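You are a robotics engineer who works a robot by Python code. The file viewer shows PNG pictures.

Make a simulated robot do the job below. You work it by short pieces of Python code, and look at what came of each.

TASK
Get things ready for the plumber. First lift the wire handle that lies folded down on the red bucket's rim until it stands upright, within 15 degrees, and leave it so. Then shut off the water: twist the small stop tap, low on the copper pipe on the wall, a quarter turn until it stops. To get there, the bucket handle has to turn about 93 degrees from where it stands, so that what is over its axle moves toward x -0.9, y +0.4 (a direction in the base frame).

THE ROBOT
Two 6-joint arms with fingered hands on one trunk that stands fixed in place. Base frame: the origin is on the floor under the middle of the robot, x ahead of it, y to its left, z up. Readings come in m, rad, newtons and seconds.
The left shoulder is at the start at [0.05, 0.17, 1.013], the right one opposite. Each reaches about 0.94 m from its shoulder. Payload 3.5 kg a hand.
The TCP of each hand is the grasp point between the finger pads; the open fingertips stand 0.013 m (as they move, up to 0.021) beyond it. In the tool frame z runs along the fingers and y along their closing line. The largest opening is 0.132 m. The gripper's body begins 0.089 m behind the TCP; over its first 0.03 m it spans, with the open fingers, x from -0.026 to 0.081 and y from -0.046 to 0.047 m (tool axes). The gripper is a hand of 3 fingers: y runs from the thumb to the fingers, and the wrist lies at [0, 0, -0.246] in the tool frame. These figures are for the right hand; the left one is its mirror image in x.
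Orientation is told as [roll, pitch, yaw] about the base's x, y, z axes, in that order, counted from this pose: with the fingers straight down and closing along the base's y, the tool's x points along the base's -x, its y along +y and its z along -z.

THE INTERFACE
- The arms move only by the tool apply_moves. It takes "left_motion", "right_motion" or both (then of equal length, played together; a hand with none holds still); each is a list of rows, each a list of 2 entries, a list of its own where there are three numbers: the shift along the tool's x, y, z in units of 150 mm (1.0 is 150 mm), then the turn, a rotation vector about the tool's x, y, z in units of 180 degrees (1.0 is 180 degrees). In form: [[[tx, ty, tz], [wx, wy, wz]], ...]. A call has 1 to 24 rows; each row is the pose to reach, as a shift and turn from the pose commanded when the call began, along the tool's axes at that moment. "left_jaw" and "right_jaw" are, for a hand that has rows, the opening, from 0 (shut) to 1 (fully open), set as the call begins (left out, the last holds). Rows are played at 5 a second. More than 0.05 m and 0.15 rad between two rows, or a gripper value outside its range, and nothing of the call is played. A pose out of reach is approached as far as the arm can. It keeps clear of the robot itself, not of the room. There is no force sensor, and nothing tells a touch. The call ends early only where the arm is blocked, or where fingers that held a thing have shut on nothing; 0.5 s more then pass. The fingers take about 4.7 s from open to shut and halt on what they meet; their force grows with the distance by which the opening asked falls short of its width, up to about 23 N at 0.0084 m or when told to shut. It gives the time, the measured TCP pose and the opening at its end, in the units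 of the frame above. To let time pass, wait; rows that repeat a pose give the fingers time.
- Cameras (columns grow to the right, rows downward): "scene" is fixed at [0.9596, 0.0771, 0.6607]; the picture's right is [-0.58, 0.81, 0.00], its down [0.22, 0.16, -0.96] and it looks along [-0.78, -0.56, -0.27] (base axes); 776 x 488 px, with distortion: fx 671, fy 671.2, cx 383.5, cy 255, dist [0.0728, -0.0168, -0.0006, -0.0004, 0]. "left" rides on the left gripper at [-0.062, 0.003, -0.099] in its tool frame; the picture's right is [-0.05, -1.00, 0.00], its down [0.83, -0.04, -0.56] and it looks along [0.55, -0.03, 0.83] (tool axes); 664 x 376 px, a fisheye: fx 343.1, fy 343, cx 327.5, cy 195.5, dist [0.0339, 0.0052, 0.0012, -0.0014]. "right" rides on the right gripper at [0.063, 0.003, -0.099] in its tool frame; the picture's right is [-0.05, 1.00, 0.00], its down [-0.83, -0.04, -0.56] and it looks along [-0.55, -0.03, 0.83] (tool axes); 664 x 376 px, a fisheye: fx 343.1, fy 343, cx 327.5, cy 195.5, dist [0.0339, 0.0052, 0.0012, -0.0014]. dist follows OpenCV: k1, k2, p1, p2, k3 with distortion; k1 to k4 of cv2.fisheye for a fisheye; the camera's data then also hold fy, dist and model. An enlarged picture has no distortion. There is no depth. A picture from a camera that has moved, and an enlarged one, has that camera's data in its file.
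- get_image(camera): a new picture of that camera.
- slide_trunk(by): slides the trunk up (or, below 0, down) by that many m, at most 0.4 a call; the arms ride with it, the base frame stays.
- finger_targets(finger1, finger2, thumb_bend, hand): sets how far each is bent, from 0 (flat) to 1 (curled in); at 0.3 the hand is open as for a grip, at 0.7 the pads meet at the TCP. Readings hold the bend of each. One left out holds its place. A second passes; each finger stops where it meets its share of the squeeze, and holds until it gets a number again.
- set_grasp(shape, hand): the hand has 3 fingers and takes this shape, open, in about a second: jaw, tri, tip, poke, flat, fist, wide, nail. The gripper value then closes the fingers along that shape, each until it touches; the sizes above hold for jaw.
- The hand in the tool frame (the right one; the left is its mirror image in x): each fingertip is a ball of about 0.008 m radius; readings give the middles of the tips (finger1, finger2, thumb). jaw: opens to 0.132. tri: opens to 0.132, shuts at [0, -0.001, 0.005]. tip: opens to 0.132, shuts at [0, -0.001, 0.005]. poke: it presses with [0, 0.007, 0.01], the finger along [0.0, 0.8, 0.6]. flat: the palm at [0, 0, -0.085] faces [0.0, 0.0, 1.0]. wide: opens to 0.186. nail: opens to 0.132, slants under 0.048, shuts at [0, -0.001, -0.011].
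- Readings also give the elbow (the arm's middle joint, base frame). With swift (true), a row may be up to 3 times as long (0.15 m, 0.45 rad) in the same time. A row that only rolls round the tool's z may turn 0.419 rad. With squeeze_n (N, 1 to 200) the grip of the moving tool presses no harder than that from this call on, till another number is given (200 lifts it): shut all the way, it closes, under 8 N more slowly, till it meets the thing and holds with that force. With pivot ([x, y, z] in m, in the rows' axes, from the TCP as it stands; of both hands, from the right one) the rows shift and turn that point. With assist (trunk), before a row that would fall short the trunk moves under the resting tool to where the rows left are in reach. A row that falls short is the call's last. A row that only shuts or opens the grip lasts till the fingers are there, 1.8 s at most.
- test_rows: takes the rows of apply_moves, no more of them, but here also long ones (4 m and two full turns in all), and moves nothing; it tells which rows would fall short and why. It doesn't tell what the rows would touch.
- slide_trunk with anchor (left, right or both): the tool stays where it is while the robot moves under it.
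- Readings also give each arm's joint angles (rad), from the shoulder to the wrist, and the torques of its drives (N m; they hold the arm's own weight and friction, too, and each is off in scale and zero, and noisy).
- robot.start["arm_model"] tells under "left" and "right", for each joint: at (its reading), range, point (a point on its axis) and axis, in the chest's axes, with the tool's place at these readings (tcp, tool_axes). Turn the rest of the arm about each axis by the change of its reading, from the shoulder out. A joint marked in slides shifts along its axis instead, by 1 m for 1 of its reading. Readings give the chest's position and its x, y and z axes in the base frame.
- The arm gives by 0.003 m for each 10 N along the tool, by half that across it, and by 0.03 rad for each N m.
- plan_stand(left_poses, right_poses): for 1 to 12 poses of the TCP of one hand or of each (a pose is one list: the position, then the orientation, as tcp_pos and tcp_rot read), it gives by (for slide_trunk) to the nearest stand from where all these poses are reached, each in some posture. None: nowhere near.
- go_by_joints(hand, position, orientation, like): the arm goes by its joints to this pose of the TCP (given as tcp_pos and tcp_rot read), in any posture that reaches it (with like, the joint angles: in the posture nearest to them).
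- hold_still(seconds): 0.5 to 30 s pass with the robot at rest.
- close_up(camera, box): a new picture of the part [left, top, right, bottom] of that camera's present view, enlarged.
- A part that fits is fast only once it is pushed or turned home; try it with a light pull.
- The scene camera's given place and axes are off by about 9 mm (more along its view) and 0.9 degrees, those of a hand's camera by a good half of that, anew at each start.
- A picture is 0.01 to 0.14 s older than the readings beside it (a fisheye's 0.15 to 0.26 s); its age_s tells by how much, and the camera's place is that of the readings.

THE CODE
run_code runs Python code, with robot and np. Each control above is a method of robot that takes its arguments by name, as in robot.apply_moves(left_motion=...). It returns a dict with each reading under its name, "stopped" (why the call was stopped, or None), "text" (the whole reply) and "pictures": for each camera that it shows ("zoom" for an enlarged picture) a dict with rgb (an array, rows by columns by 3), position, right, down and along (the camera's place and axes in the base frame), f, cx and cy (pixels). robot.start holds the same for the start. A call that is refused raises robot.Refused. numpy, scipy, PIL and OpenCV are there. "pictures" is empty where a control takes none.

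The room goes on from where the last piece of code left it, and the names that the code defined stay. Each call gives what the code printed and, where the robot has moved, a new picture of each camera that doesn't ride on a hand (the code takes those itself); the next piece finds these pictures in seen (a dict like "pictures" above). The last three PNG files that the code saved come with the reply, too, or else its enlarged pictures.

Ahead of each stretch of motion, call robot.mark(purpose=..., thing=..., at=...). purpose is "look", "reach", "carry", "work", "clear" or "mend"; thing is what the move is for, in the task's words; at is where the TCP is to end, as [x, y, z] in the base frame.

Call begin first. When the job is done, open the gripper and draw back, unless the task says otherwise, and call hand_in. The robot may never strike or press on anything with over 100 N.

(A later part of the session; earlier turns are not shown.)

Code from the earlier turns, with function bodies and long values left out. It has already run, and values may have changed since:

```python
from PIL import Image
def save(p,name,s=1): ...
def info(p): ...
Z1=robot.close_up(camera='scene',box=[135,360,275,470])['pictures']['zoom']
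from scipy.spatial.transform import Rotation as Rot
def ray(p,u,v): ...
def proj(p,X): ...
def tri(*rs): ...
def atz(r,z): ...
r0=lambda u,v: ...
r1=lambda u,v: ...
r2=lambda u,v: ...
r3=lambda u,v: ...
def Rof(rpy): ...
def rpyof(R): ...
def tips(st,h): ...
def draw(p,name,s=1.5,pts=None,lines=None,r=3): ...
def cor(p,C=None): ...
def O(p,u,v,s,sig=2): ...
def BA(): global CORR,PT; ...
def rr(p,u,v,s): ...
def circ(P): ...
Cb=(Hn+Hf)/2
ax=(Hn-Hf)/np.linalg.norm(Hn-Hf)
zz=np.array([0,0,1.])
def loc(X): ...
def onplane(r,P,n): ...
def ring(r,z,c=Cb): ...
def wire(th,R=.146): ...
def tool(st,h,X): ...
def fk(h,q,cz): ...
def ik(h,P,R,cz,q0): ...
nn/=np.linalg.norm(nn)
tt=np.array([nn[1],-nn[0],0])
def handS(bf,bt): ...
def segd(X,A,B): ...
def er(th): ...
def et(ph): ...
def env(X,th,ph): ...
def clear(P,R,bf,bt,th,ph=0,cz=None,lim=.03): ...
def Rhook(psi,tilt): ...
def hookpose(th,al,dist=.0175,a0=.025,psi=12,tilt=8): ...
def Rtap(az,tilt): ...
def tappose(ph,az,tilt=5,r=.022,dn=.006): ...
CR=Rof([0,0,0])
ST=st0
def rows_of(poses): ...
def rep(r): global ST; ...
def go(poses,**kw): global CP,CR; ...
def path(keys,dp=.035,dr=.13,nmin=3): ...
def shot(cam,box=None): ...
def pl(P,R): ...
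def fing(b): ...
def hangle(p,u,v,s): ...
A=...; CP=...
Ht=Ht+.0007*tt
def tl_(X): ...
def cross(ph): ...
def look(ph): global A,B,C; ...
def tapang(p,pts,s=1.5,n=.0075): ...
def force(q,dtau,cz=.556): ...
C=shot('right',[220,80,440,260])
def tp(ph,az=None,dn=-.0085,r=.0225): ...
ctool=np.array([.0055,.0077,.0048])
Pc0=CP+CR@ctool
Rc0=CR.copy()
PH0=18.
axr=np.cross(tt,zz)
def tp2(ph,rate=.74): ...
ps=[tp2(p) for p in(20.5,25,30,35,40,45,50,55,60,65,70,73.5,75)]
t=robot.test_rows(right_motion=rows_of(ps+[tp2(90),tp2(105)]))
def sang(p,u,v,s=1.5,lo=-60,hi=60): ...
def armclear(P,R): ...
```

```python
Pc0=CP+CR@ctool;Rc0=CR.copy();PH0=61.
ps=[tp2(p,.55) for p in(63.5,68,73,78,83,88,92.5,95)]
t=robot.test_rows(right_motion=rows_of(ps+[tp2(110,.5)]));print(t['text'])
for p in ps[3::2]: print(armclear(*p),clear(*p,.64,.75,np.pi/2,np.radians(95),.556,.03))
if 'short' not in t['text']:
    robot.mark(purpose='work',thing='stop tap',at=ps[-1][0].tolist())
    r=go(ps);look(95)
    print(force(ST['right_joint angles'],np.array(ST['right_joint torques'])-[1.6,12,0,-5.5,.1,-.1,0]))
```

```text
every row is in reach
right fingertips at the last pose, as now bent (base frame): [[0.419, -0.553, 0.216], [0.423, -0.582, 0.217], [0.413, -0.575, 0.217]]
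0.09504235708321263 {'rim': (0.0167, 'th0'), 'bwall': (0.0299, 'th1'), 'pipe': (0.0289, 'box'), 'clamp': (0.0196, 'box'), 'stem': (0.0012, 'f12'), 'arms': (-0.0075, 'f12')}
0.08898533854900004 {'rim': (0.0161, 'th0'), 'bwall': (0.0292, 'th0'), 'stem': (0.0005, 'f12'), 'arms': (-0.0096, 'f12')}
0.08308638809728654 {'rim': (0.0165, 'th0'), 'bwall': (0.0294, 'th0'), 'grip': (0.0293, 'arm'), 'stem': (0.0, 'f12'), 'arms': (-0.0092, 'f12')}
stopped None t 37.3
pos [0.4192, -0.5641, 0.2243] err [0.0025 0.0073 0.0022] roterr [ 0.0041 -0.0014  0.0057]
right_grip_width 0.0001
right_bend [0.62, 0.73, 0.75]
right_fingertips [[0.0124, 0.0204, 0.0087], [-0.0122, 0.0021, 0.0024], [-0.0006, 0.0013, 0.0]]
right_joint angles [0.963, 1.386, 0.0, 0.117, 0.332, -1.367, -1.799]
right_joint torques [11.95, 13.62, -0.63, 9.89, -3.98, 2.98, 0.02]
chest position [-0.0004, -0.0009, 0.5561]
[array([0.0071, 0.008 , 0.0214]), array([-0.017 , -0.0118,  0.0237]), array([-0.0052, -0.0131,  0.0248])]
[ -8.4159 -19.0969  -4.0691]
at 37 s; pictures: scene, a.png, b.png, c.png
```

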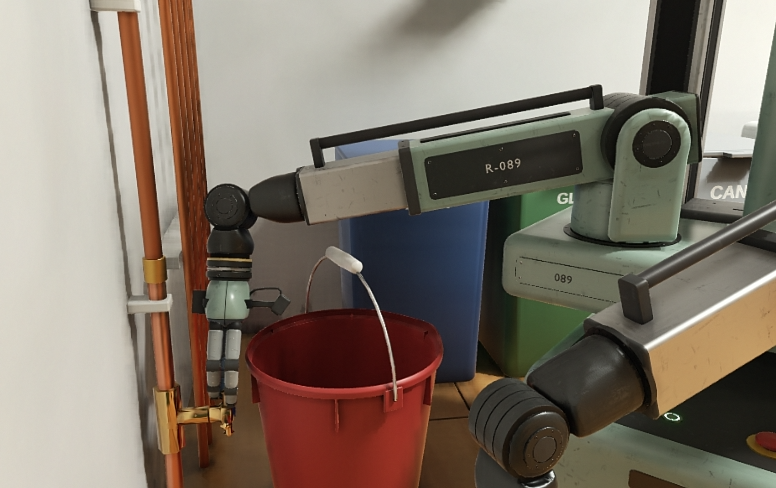

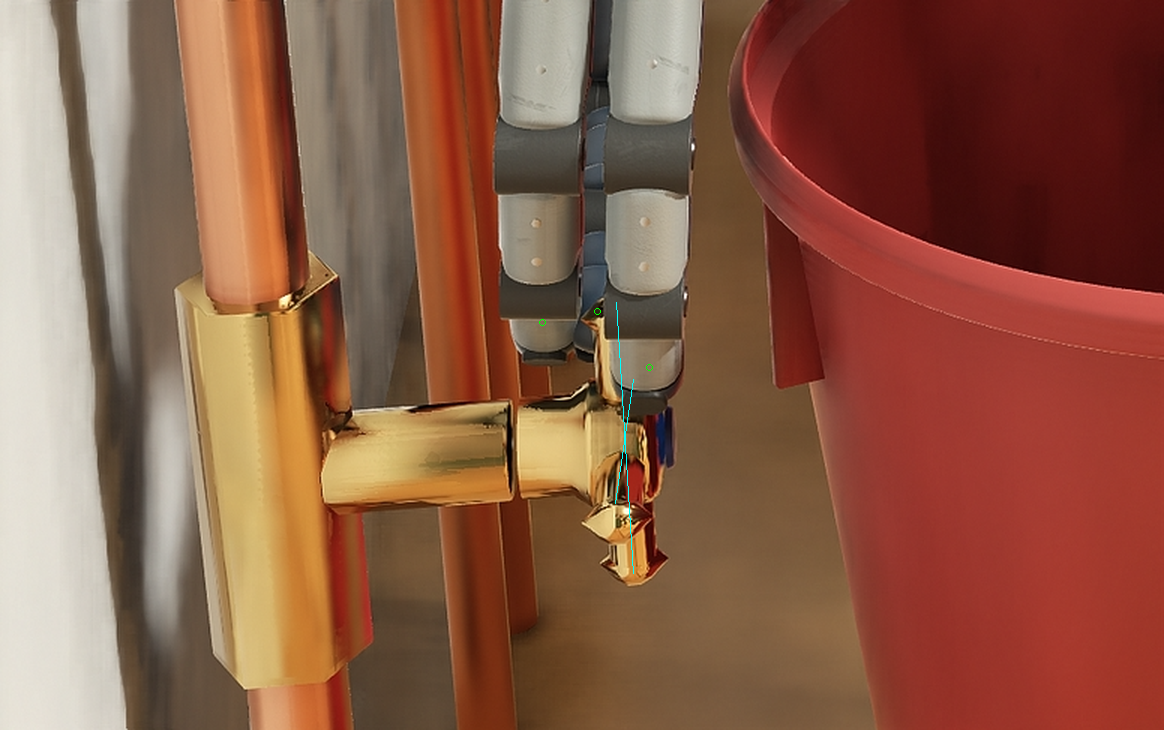

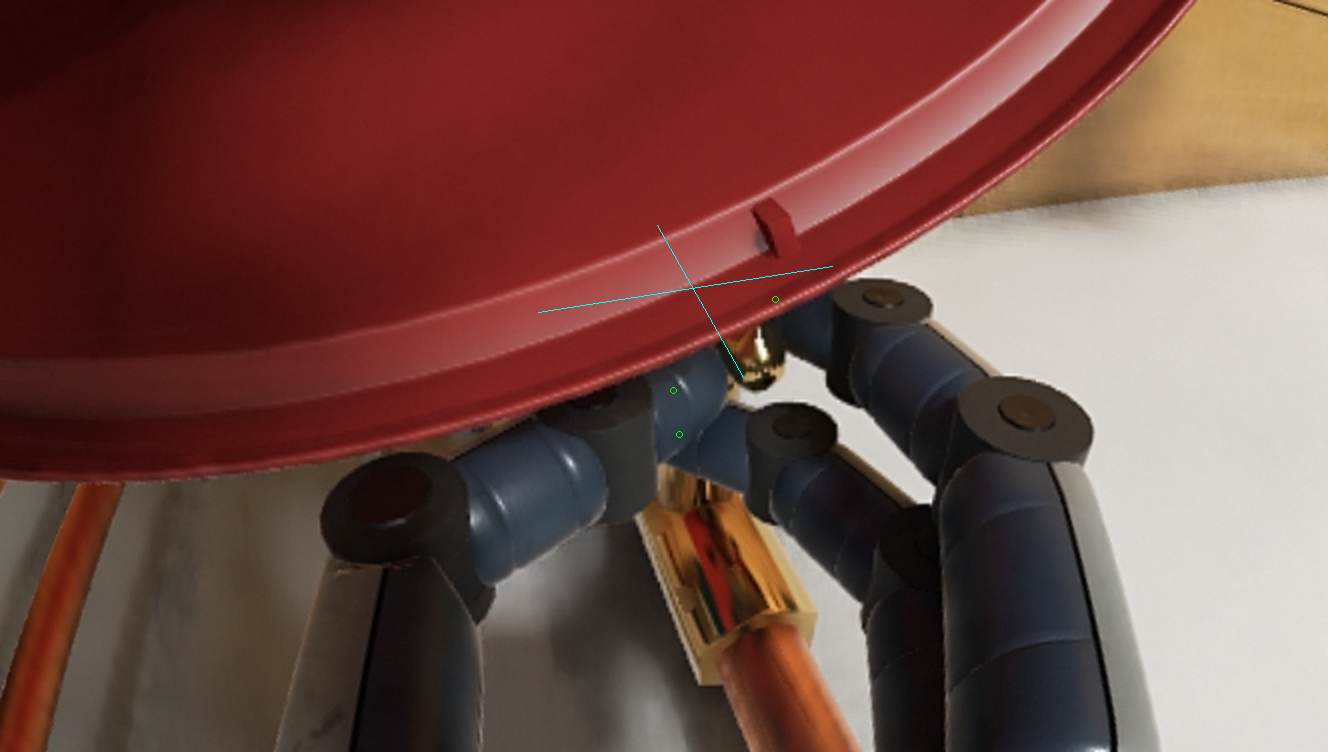

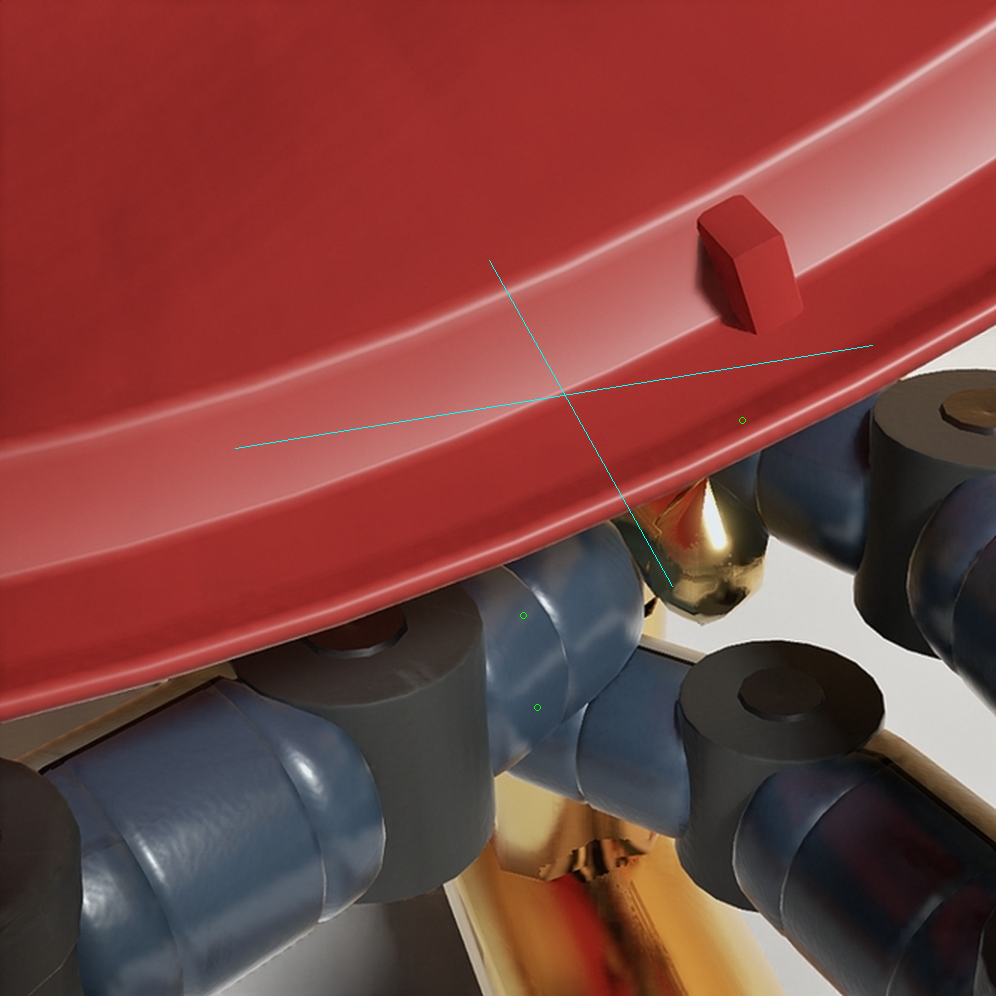

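```python
print('start',sang(Z1,718,416),'now',sang(A,617,521))
Za=shot('scene',[135,360,275,470])
def side(p,q,name,box=(400,80,560,370),s=4):
    im=Image.new('RGB',((box[2]-box[0])*2*s,(box[3]-box[1])*s))
    for i,x in enumerate((p,q)): im.paste(Image.fromarray(np.asarray(x['rgb']).astype('uint8')).crop(box).resize(((box[2]-box[0])*s,(box[3]-box[1])*s),Image.LANCZOS),(i*(box[2]-box[0])*s,0))
    im.save(name)
side(Z1,Za,'a.png')
```

```text
start (0.00012, np.float64(4.200000000000912)) now (2e-05, np.float64(-4.39999999999921))
at 37 s; pictures: a.png
```

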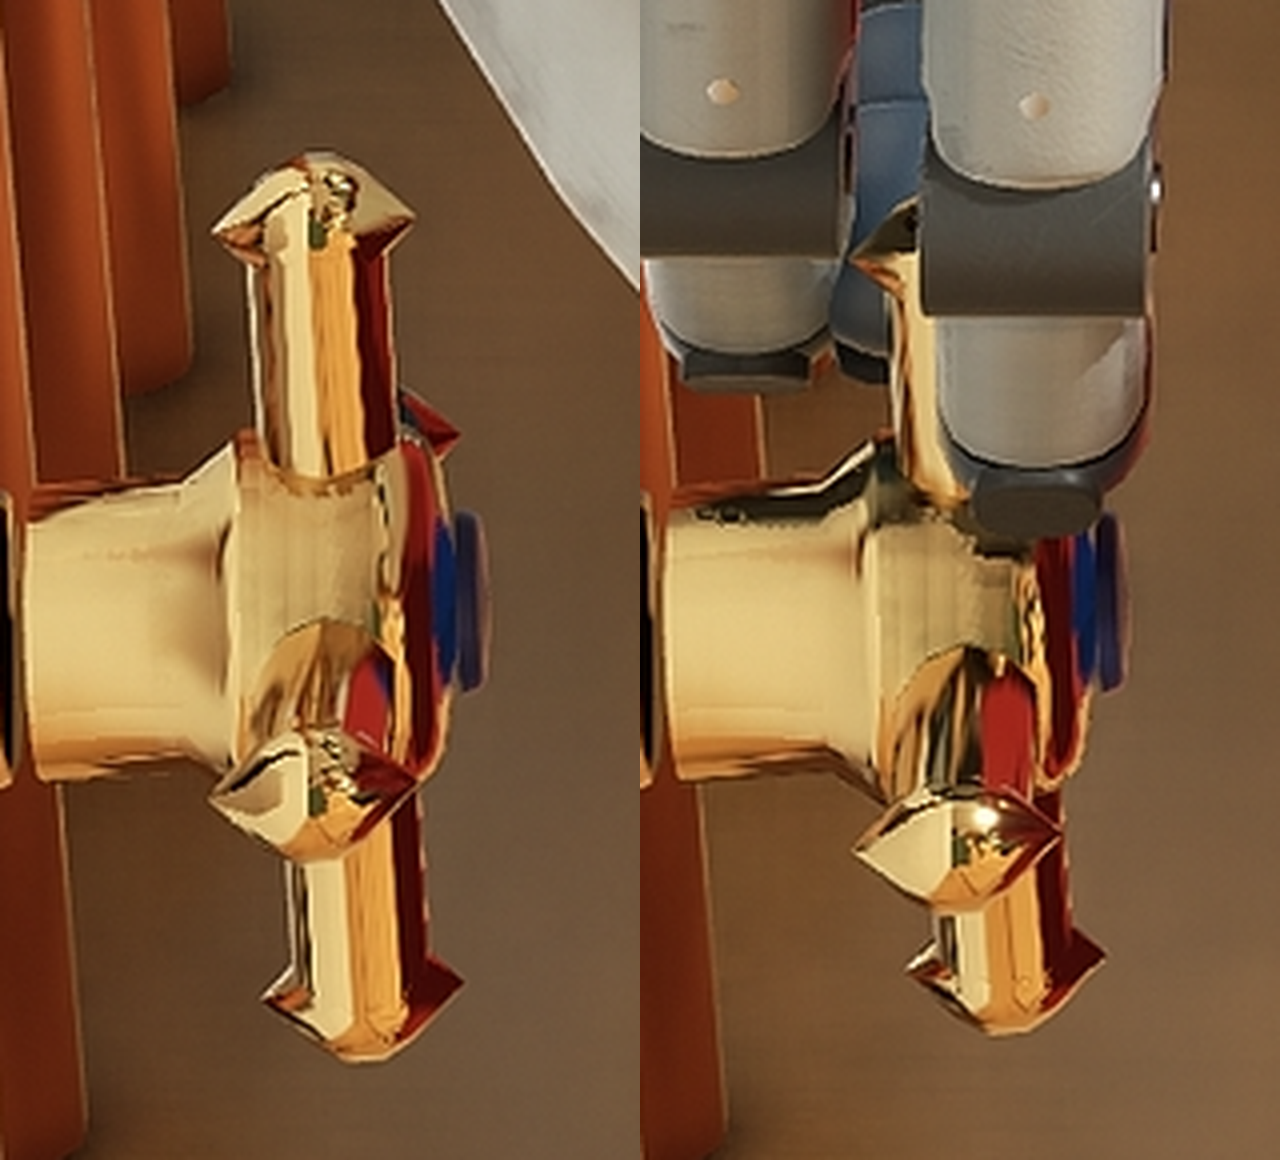

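```python
Pc0=CP+CR@ctool;Rc0=CR.copy();PH0=86.
ps=[]
for p in(88.5,92,96,99.5,102):
    P,R=tp2(p,.5);ps.append((P+(p-86)/16*(-.0015*nn+.001*zz),R))
print(armclear(*ps[-1]),clear(*ps[-1],.63,.75,np.pi/2,np.radians(95),.556,.03))
robot.mark(purpose='work',thing='stop tap',at=ps[-1][0].tolist())
r=go(ps);print([tl_(x) for x in tips(ST,'right')])
print(force(ST['right_joint angles'],np.array(ST['right_joint torques'])-[1.6,12,0,-5.5,.2,-.1,0]))
Zb=shot('scene',[135,360,275,470]);side(Z1,Zb,'a.png')
```

```text
0.06979669916773555 {'rim': (0.0143, 'f10'), 'bwall': (0.0284, 'f11'), 'grip': (0.0176, 'arm'), 'wire': (0.0291, 'arm'), 'stem': (-0.0009, 'f12'), 'arms': (-0.012, 'f12')}
stopped None t 38.6
pos [0.4148, -0.5679, 0.2196] err [0.0007 0.0082 0.0019] roterr [0.0095 0.0037 0.0149]
right_grip_width 0.0001
right_bend [0.6, 0.73, 0.75]
right_fingertips [[0.0128, 0.0219, 0.0085], [-0.0122, 0.0021, 0.0024], [-0.0006, 0.0013, 0.0]]
right_joint angles [1.031, 1.358, 0.0, 0.129, 0.466, -1.414, -1.892]
right_joint torques [12.78, 16.15, -0.6, 17.18, -3.35, 4.81, 0.16]
chest position [-0.0005, -0.0008, 0.5561]
[array([0.0081, 0.0036, 0.0207]), array([-0.0165, -0.0175,  0.0192]), array([-0.0048, -0.019 ,  0.0202])]
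[-14.2108 -20.7744  -3.6065]
at 39 s; pictures: scene, a.png
```

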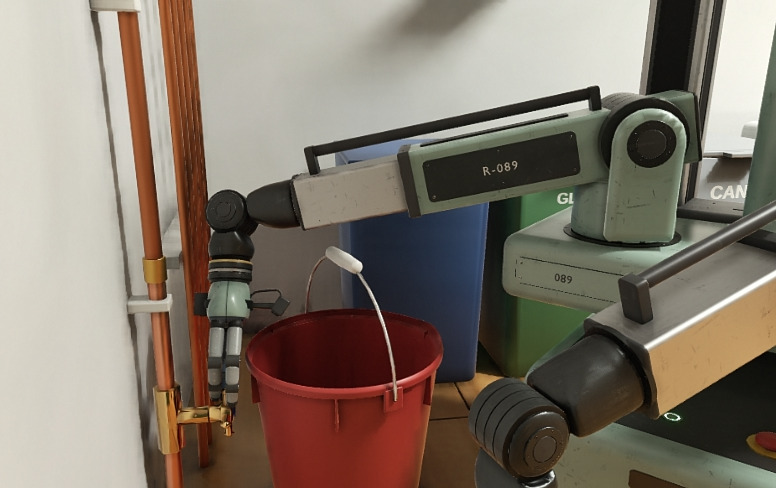

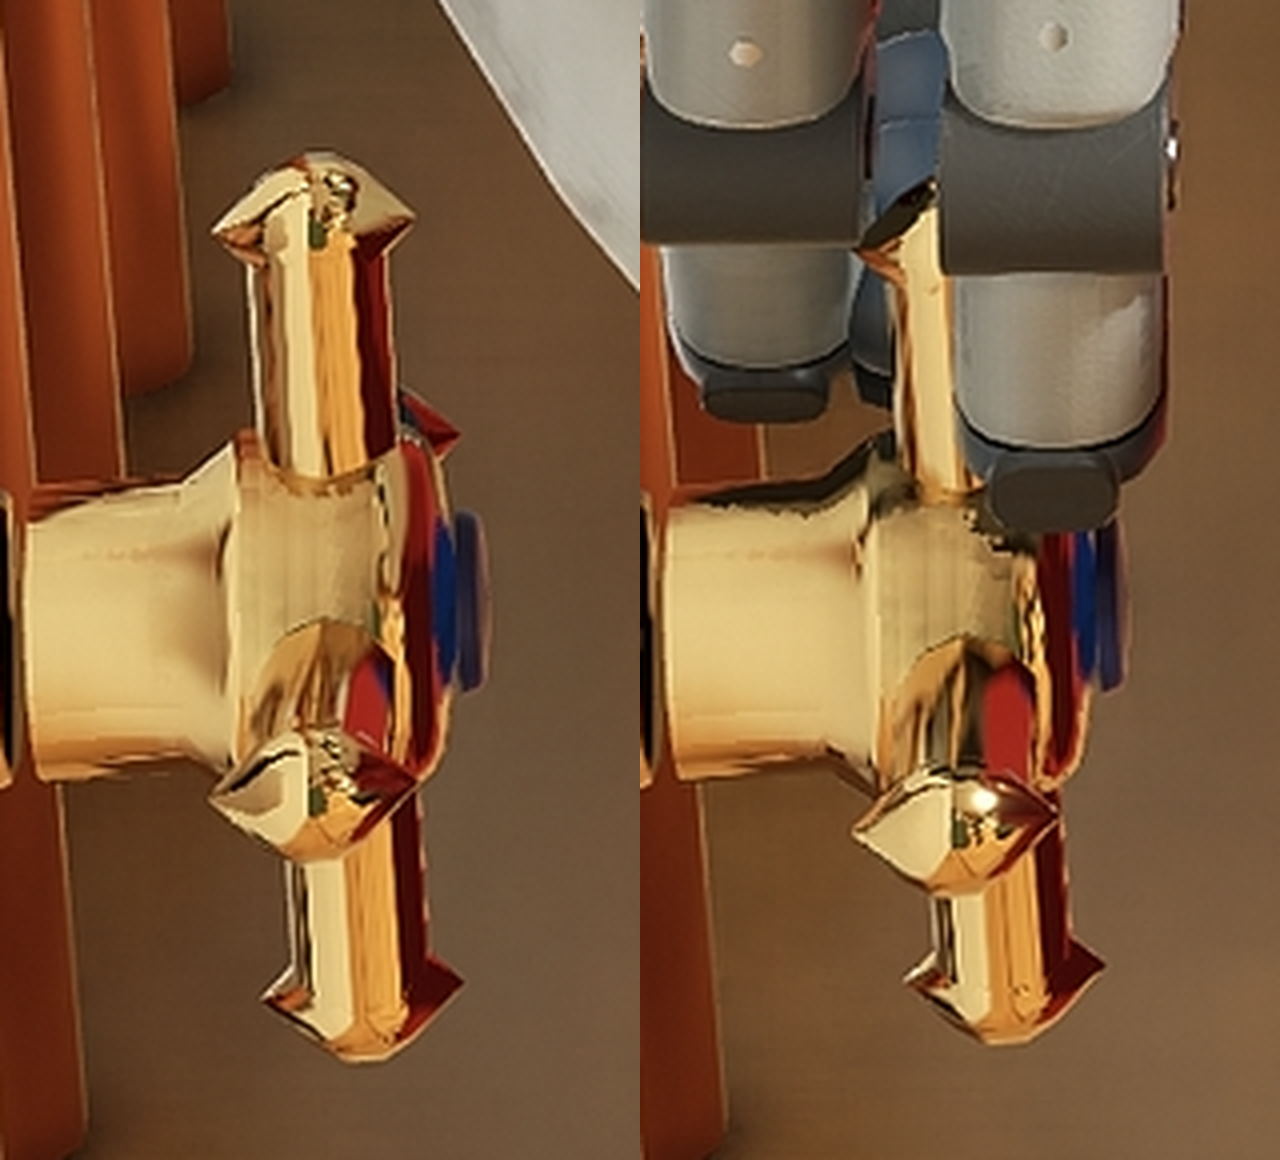

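```python
f1=np.array([.012,.025,.005]);Rp=Rtap(106,5)
def fpose(n,t,z,R=Rp): return Ht+n*nn+t*tt+z*zz-R@f1,R
k=fpose(0,.017,.027);print(tl_(CP),tl_(k[0]),clear(*k,.6,.6,np.pi/2,np.radians(90),.556,.04))
ps=path([fpose(.004,.015,.0245,Rtap(109,5)),k],dp=.005)
print(len(ps))
robot.mark(purpose='work',thing='stop tap',at=fpose(0,-.008,.027)[0].tolist())
r=go(ps,right_jaw=.26);print([tl_(x) for x in tips(ST,'right')])
Zc=shot('scene',[135,360,275,470]);side(Z1,Zc,'a.png')
C=shot('right',[220,80,440,260]);draw(cor(C),'c.png',1.5,pts=tips(ST,'right'),lines=cross(90))
```

```text
[-0.0096 -0.0264  0.0177] [-0.0115 -0.0087  0.0259] {'rim': (0.0193, 'th0'), 'bwall': (0.0324, 'th0'), 'grip': (0.0344, 'arm'), 'pipe': (0.0324, 'box'), 'clamp': (0.0242, 'box'), 'stem': (0.0076, 'f12'), 'arms': (0.0017, 'th2')}
6
stopped None t 40.3
pos [0.4286, -0.5637, 0.2267] err [0.0006 0.0014 0.0008] roterr [0.0027 0.0043 0.0005]
right_grip_width 0.0356
right_bend [0.59, 0.6, 0.59]
right_fingertips [[0.0118, 0.025, 0.0047], [-0.0123, 0.0246, 0.0049], [0.0001, -0.0274, 0.0045]]
right_joint angles [0.934, 1.396, 0.0, 0.12, 0.291, -1.36, -1.759]
right_joint torques [0.82, 12.3, -0.63, -3.77, 0.08, 0.09, 0.08]
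chest position [-0.0004, -0.0012, 0.5561]
[array([0.0004, 0.0183, 0.0281]), array([-0.0236,  0.0174,  0.0297]), array([-0.0112, -0.0325,  0.0149])]
at 40 s; pictures: scene, a.png, c.png
```

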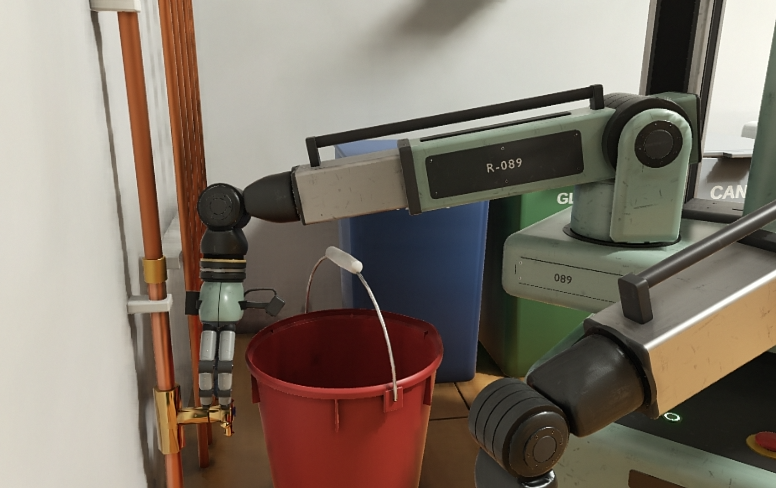

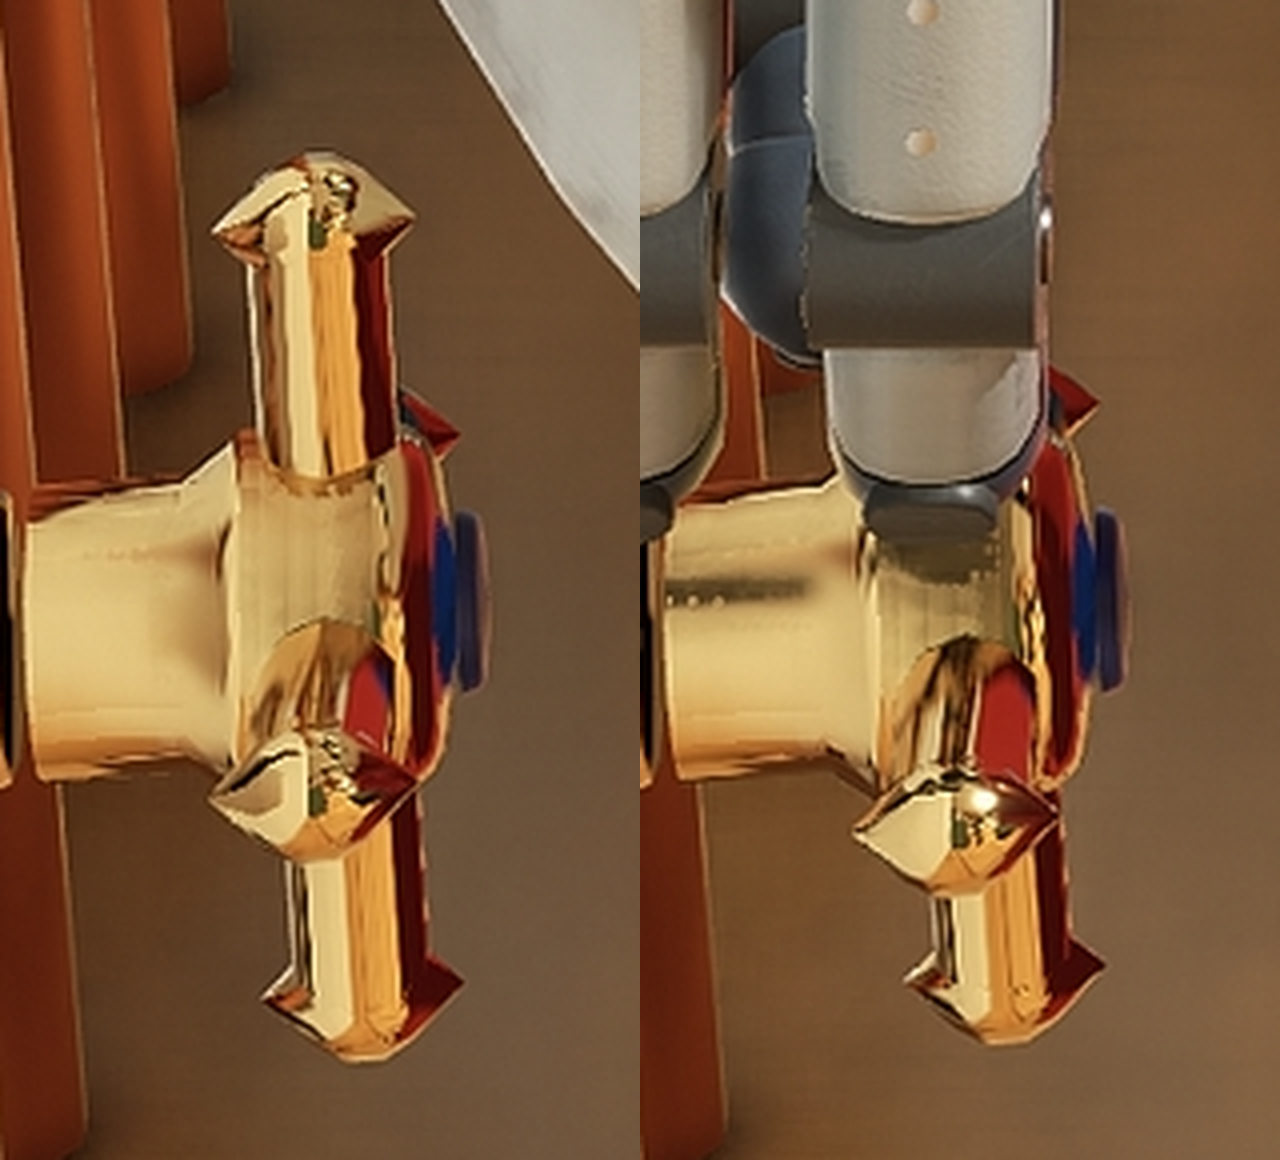

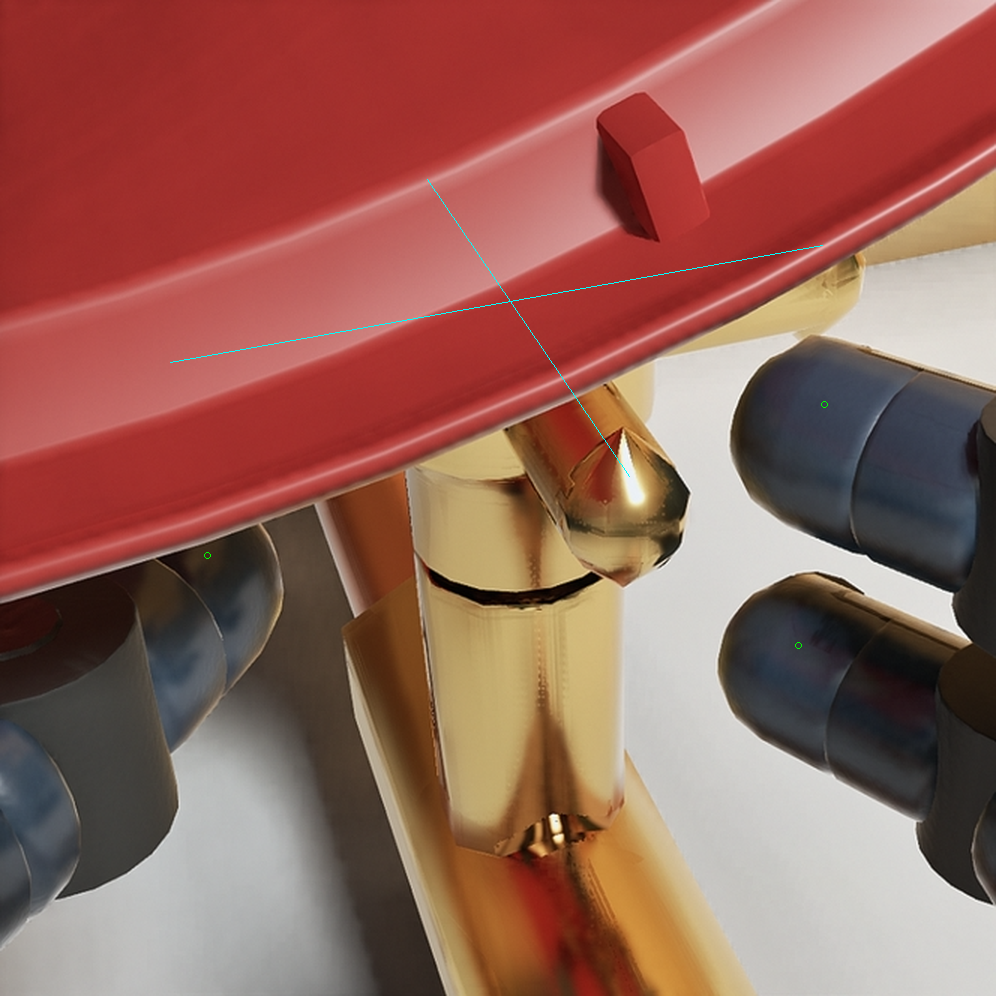

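```python
base=np.array(ST['right_joint torques'])
ps=[fpose(0,t,z) for t,z in[(.013,.026),(.008,.0255),(.003,.0255),(-.002,.0255),(-.006,.0255),(-.008,.0255)]]
r=go(ps);print([tl_(x) for x in tips(ST,'right')])
print(force(ST['right_joint angles'],np.array(ST['right_joint torques'])-[1.6,12,0,-5.5,.1,-.1,0]))
Zd=shot('scene',[135,360,275,470]);side(Zc,Zd,'a.png')
C=shot('right',[220,80,440,260]);draw(cor(C),'c.png',1.5,pts=tips(ST,'right'),lines=cross(90))
```

```text
stopped None t 42.1
pos [0.4139, -0.5781, 0.224] err [ 0.0036  0.0045 -0.0004] roterr [0.0041 0.0028 0.0007]
right_grip_width 0.04
right_bend [0.52, 0.6, 0.59]
right_fingertips [[0.0114, 0.0375, 0.0066], [-0.0123, 0.0246, 0.0049], [0.0001, -0.0274, 0.0045]]
right_joint angles [0.974, 1.393, 0.0, 0.124, 0.297, -1.368, -1.798]
right_joint torques [8.14, 14.03, -0.61, -1.64, -2.68, 0.71, -0.02]
chest position [-0.0002, -0.0011, 0.5561]
[array([-0.    ,  0.0102,  0.0271]), array([-0.0235, -0.0032,  0.0271]), array([-0.0111, -0.053 ,  0.0121])]
[ -0.3149 -12.6044   1.5722]
at 42 s; pictures: scene, a.png, c.png
```

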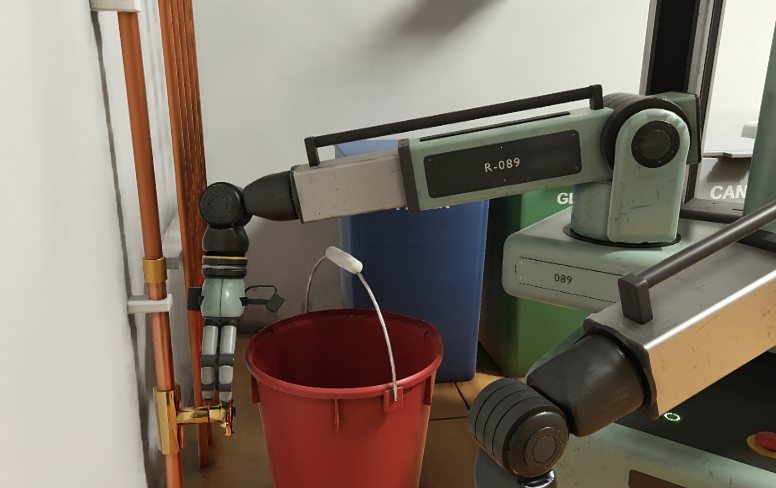

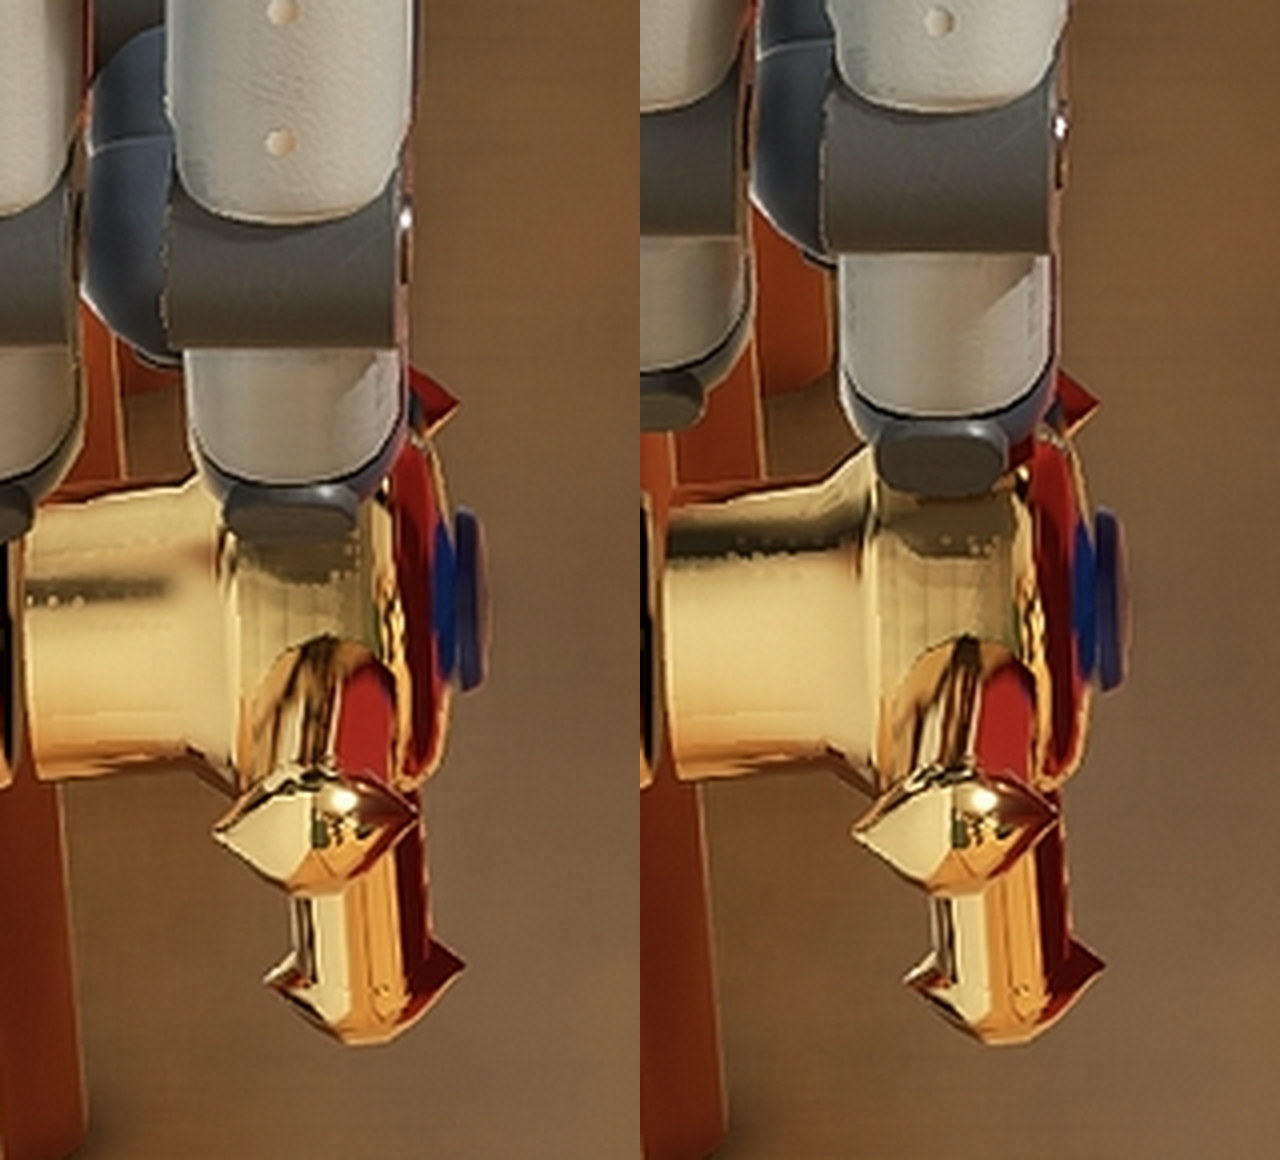

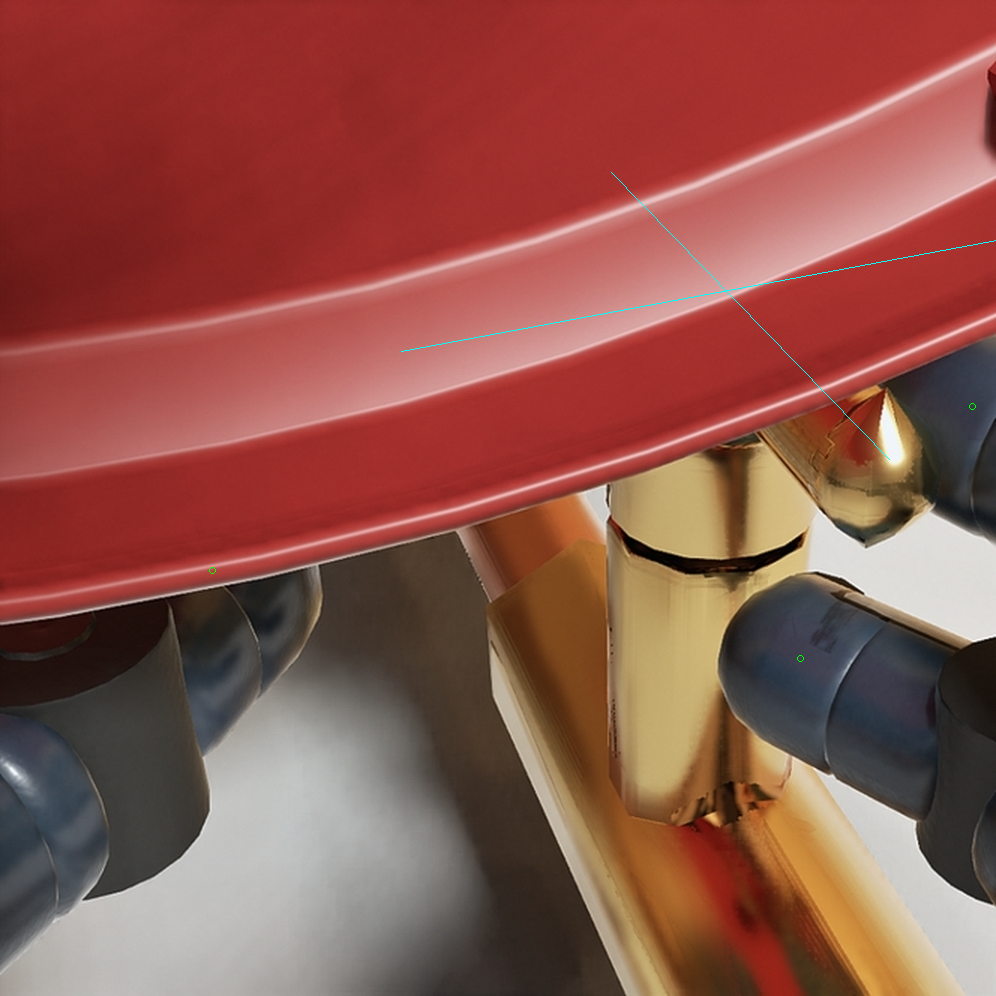

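```python
ps=[fpose(0,t,z) for t,z in[(-.011,.025),(-.015,.0243),(-.019,.0236),(-.021,.0232)]]
print(armclear(*ps[-1]),clear(*ps[-1],.5,.6,np.pi/2,np.radians(90),.556,.03))
r=go(ps);print([tl_(x) for x in tips(ST,'right')])
print(force(ST['right_joint angles'],np.array(ST['right_joint torques'])-[1.6,12,0,-5.5,.1,-.1,0]))
Ze=shot('scene',[135,360,275,470]);side(Zc,Ze,'a.png')
```

```text
0.083847922521677 {'rim': (0.0152, 'f11'), 'bwall': (0.0298, 'f11'), 'pipe': (0.0299, 'f21'), 'stem': (0.0021, 'f12'), 'arms': (-0.0114, 'f12')}
stopped None t 43.5
pos [0.41, -0.5823, 0.2232] err [0.009  0.0095 0.0011] roterr [ 0.0102 -0.0037 -0.0046]
right_grip_width 0.043
right_bend [0.5, 0.6, 0.59]
right_fingertips [[0.0127, 0.0418, 0.0069], [-0.0123, 0.0246, 0.0049], [0.0001, -0.0274, 0.0045]]
right_joint angles [0.986, 1.388, 0.0, 0.124, 0.305, -1.368, -1.81]
right_joint torques [20.3, 13.36, -0.73, 5.23, -7.48, 2.11, -0.27]
chest position [-0.0001, -0.0009, 0.5561]
[array([0.0008, 0.0087, 0.0275]), array([-0.0239, -0.009 ,  0.0265]), array([-0.0112, -0.0586,  0.0111])]
[ -0.5979 -33.8189  -1.6662]
at 44 s; pictures: scene, a.png
```

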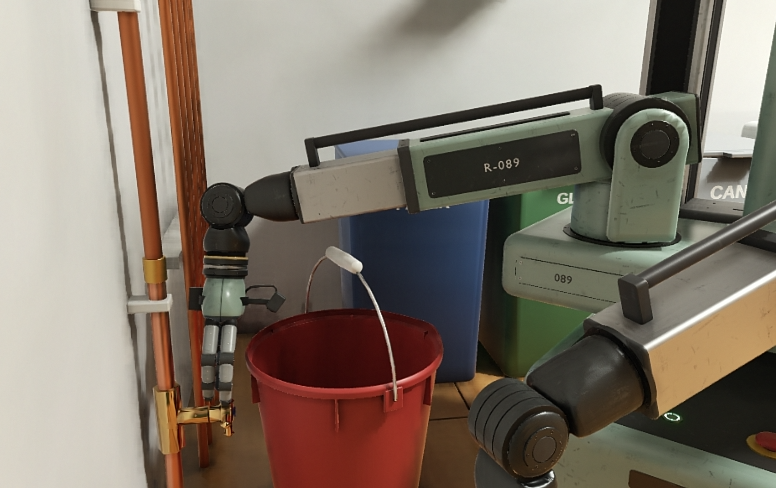

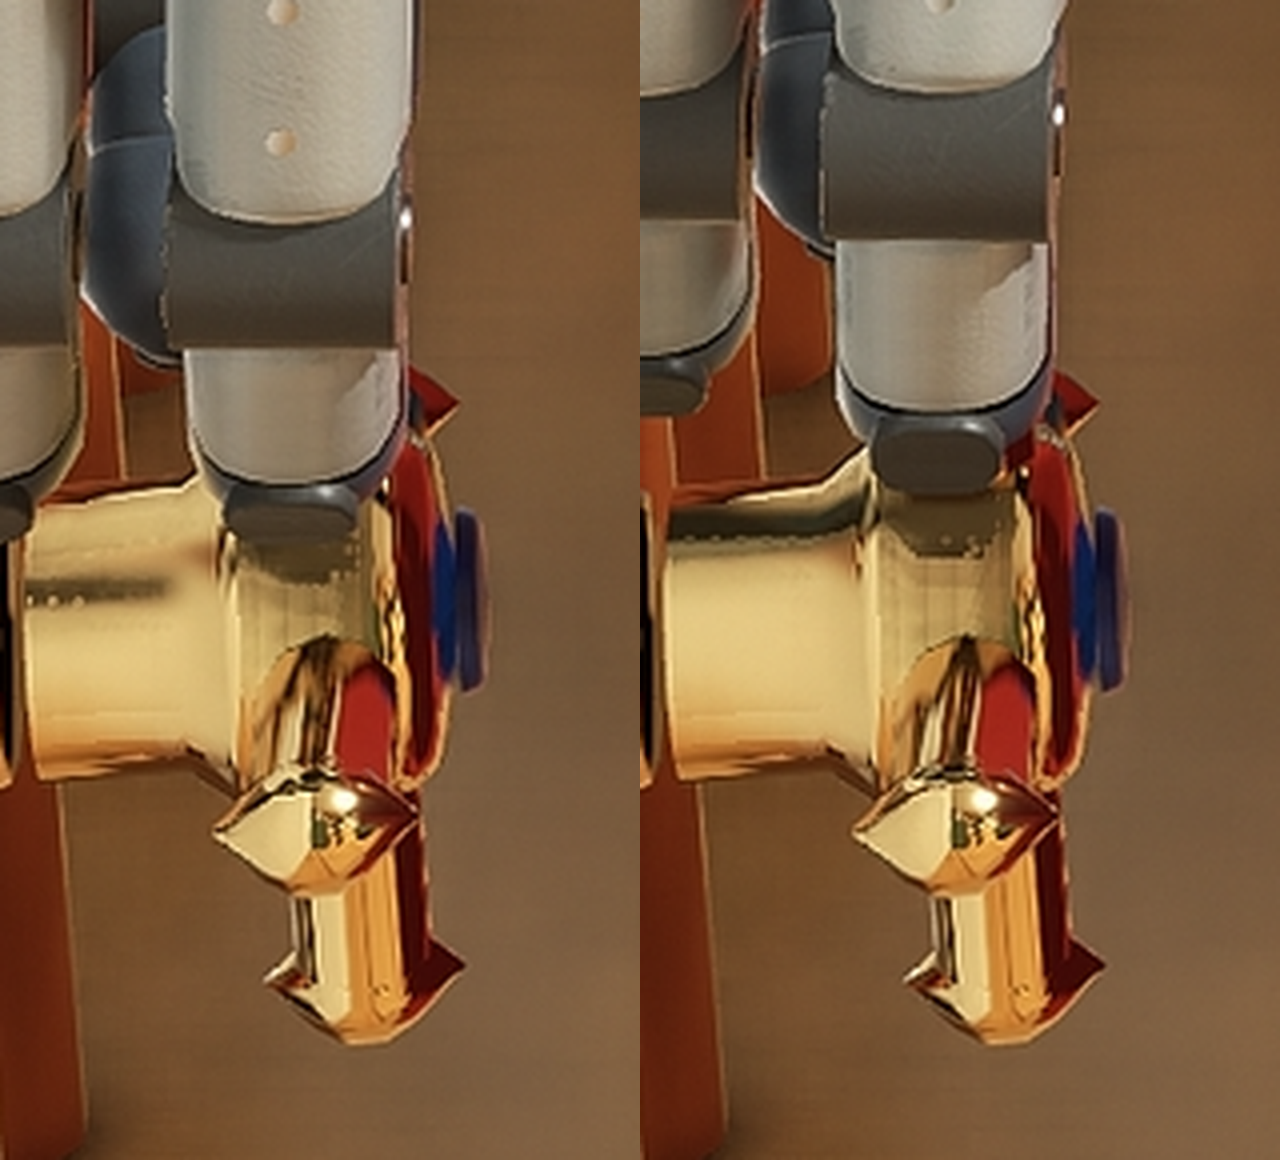

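```python
Pend=Ht+.07*tt+.21*zz+.015*nn
first=[fpose(0,t,z) for t,z in[(-.016,.024),(-.006,.0255),(.005,.027),(.013,.031)]]
sv=(CP,CR);CP,CR=first[-1]
ps=first+path([fpose(.002,.024,.06),(Pend,Rtap(90,5))],dp=.024)
CP,CR=sv
for i,p in enumerate(ps):
    b=max(.3,.6-.017*(i+1));print(round(armclear(*p),3),clear(*p,b,b,np.pi/2,np.pi/2,.556,.025))
t=robot.test_rows(right_motion=rows_of(ps));print(t['text'])
if 'short' not in t['text']:
    robot.mark(purpose='clear',thing='stop tap',at=Pend.tolist())
    r=go(ps,right_jaw=1)
    Zf=shot('scene',[135,360,275,470]);side(Ze,Zf,'a.png')
    A=shot('scene',[150,220,480,470]);draw(cor(A),'b.png',1.5,lines=[wire(np.radians(90),.145),ring(.133,.264)])
    B=shot('right');draw(cor(B),'c.png',2,lines=cross(90))
```

```text
0.085 {'rim': (0.0151, 'f11'), 'stem': (0.0046, 'f12'), 'arms': (-0.0067, 'f11')}
0.087 {'rim': (0.0185, 'f11'), 'stem': (0.0017, 'f12'), 'arms': (-0.0137, 'f12')}
0.09 {'rim': (0.0206, 'th0'), 'stem': (0.0066, 'f12'), 'arms': (-0.0015, 'f12')}
0.092 {'rim': (0.0202, 'th0'), 'stem': (0.0164, 'f12'), 'arms': (0.0037, 'th2')}
0.1 {'rim': (0.0201, 'th0'), 'clamp': (0.0219, 'box'), 'arms': (0.0095, 'th2')}
0.115 {'rim': (0.0209, 'th1'), 'clamp': (0.0182, 'box'), 'arms': (0.0228, 'th2')}
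0.133 {'rim': (0.0238, 'th1'), 'pipe': (0.0234, 'box')}
0.149 {'pipe': (0.022, 'box')}
0.164 {'pipe': (0.0248, 'box')}
0.18 {}
0.195 {}
0.211 {}
0.227 {}
0.232 {}
every row is in reach
right fingertips at the last pose, as now bent (base frame): [[0.486, -0.454, 0.402], [0.492, -0.482, 0.406], [0.446, -0.51, 0.406]]
stopped None t 48.9
pos [0.4651, -0.4919, 0.41] err [-0.0002 -0.0011  0.    ] roterr [ 0.0002 -0.0012 -0.0004]
right_grip_width 0.1302
right_bend [0.3, 0.3, 0.31]
right_fingertips [[0.0124, 0.0739, 0.0051], [-0.0118, 0.0738, 0.0045], [-0.0006, -0.0749, 0.0043]]
right_joint angles [0.651, 1.765, 0.0, 0.093, -0.01, -1.677, -1.431]
right_joint torques [1.01, 12.05, -0.65, 5.65, -0.1, 0.02, 0.06]
chest position [-0.0003, -0.0012, 0.5561]
at 49 s; pictures: scene, a.png, b.png, c.png
```

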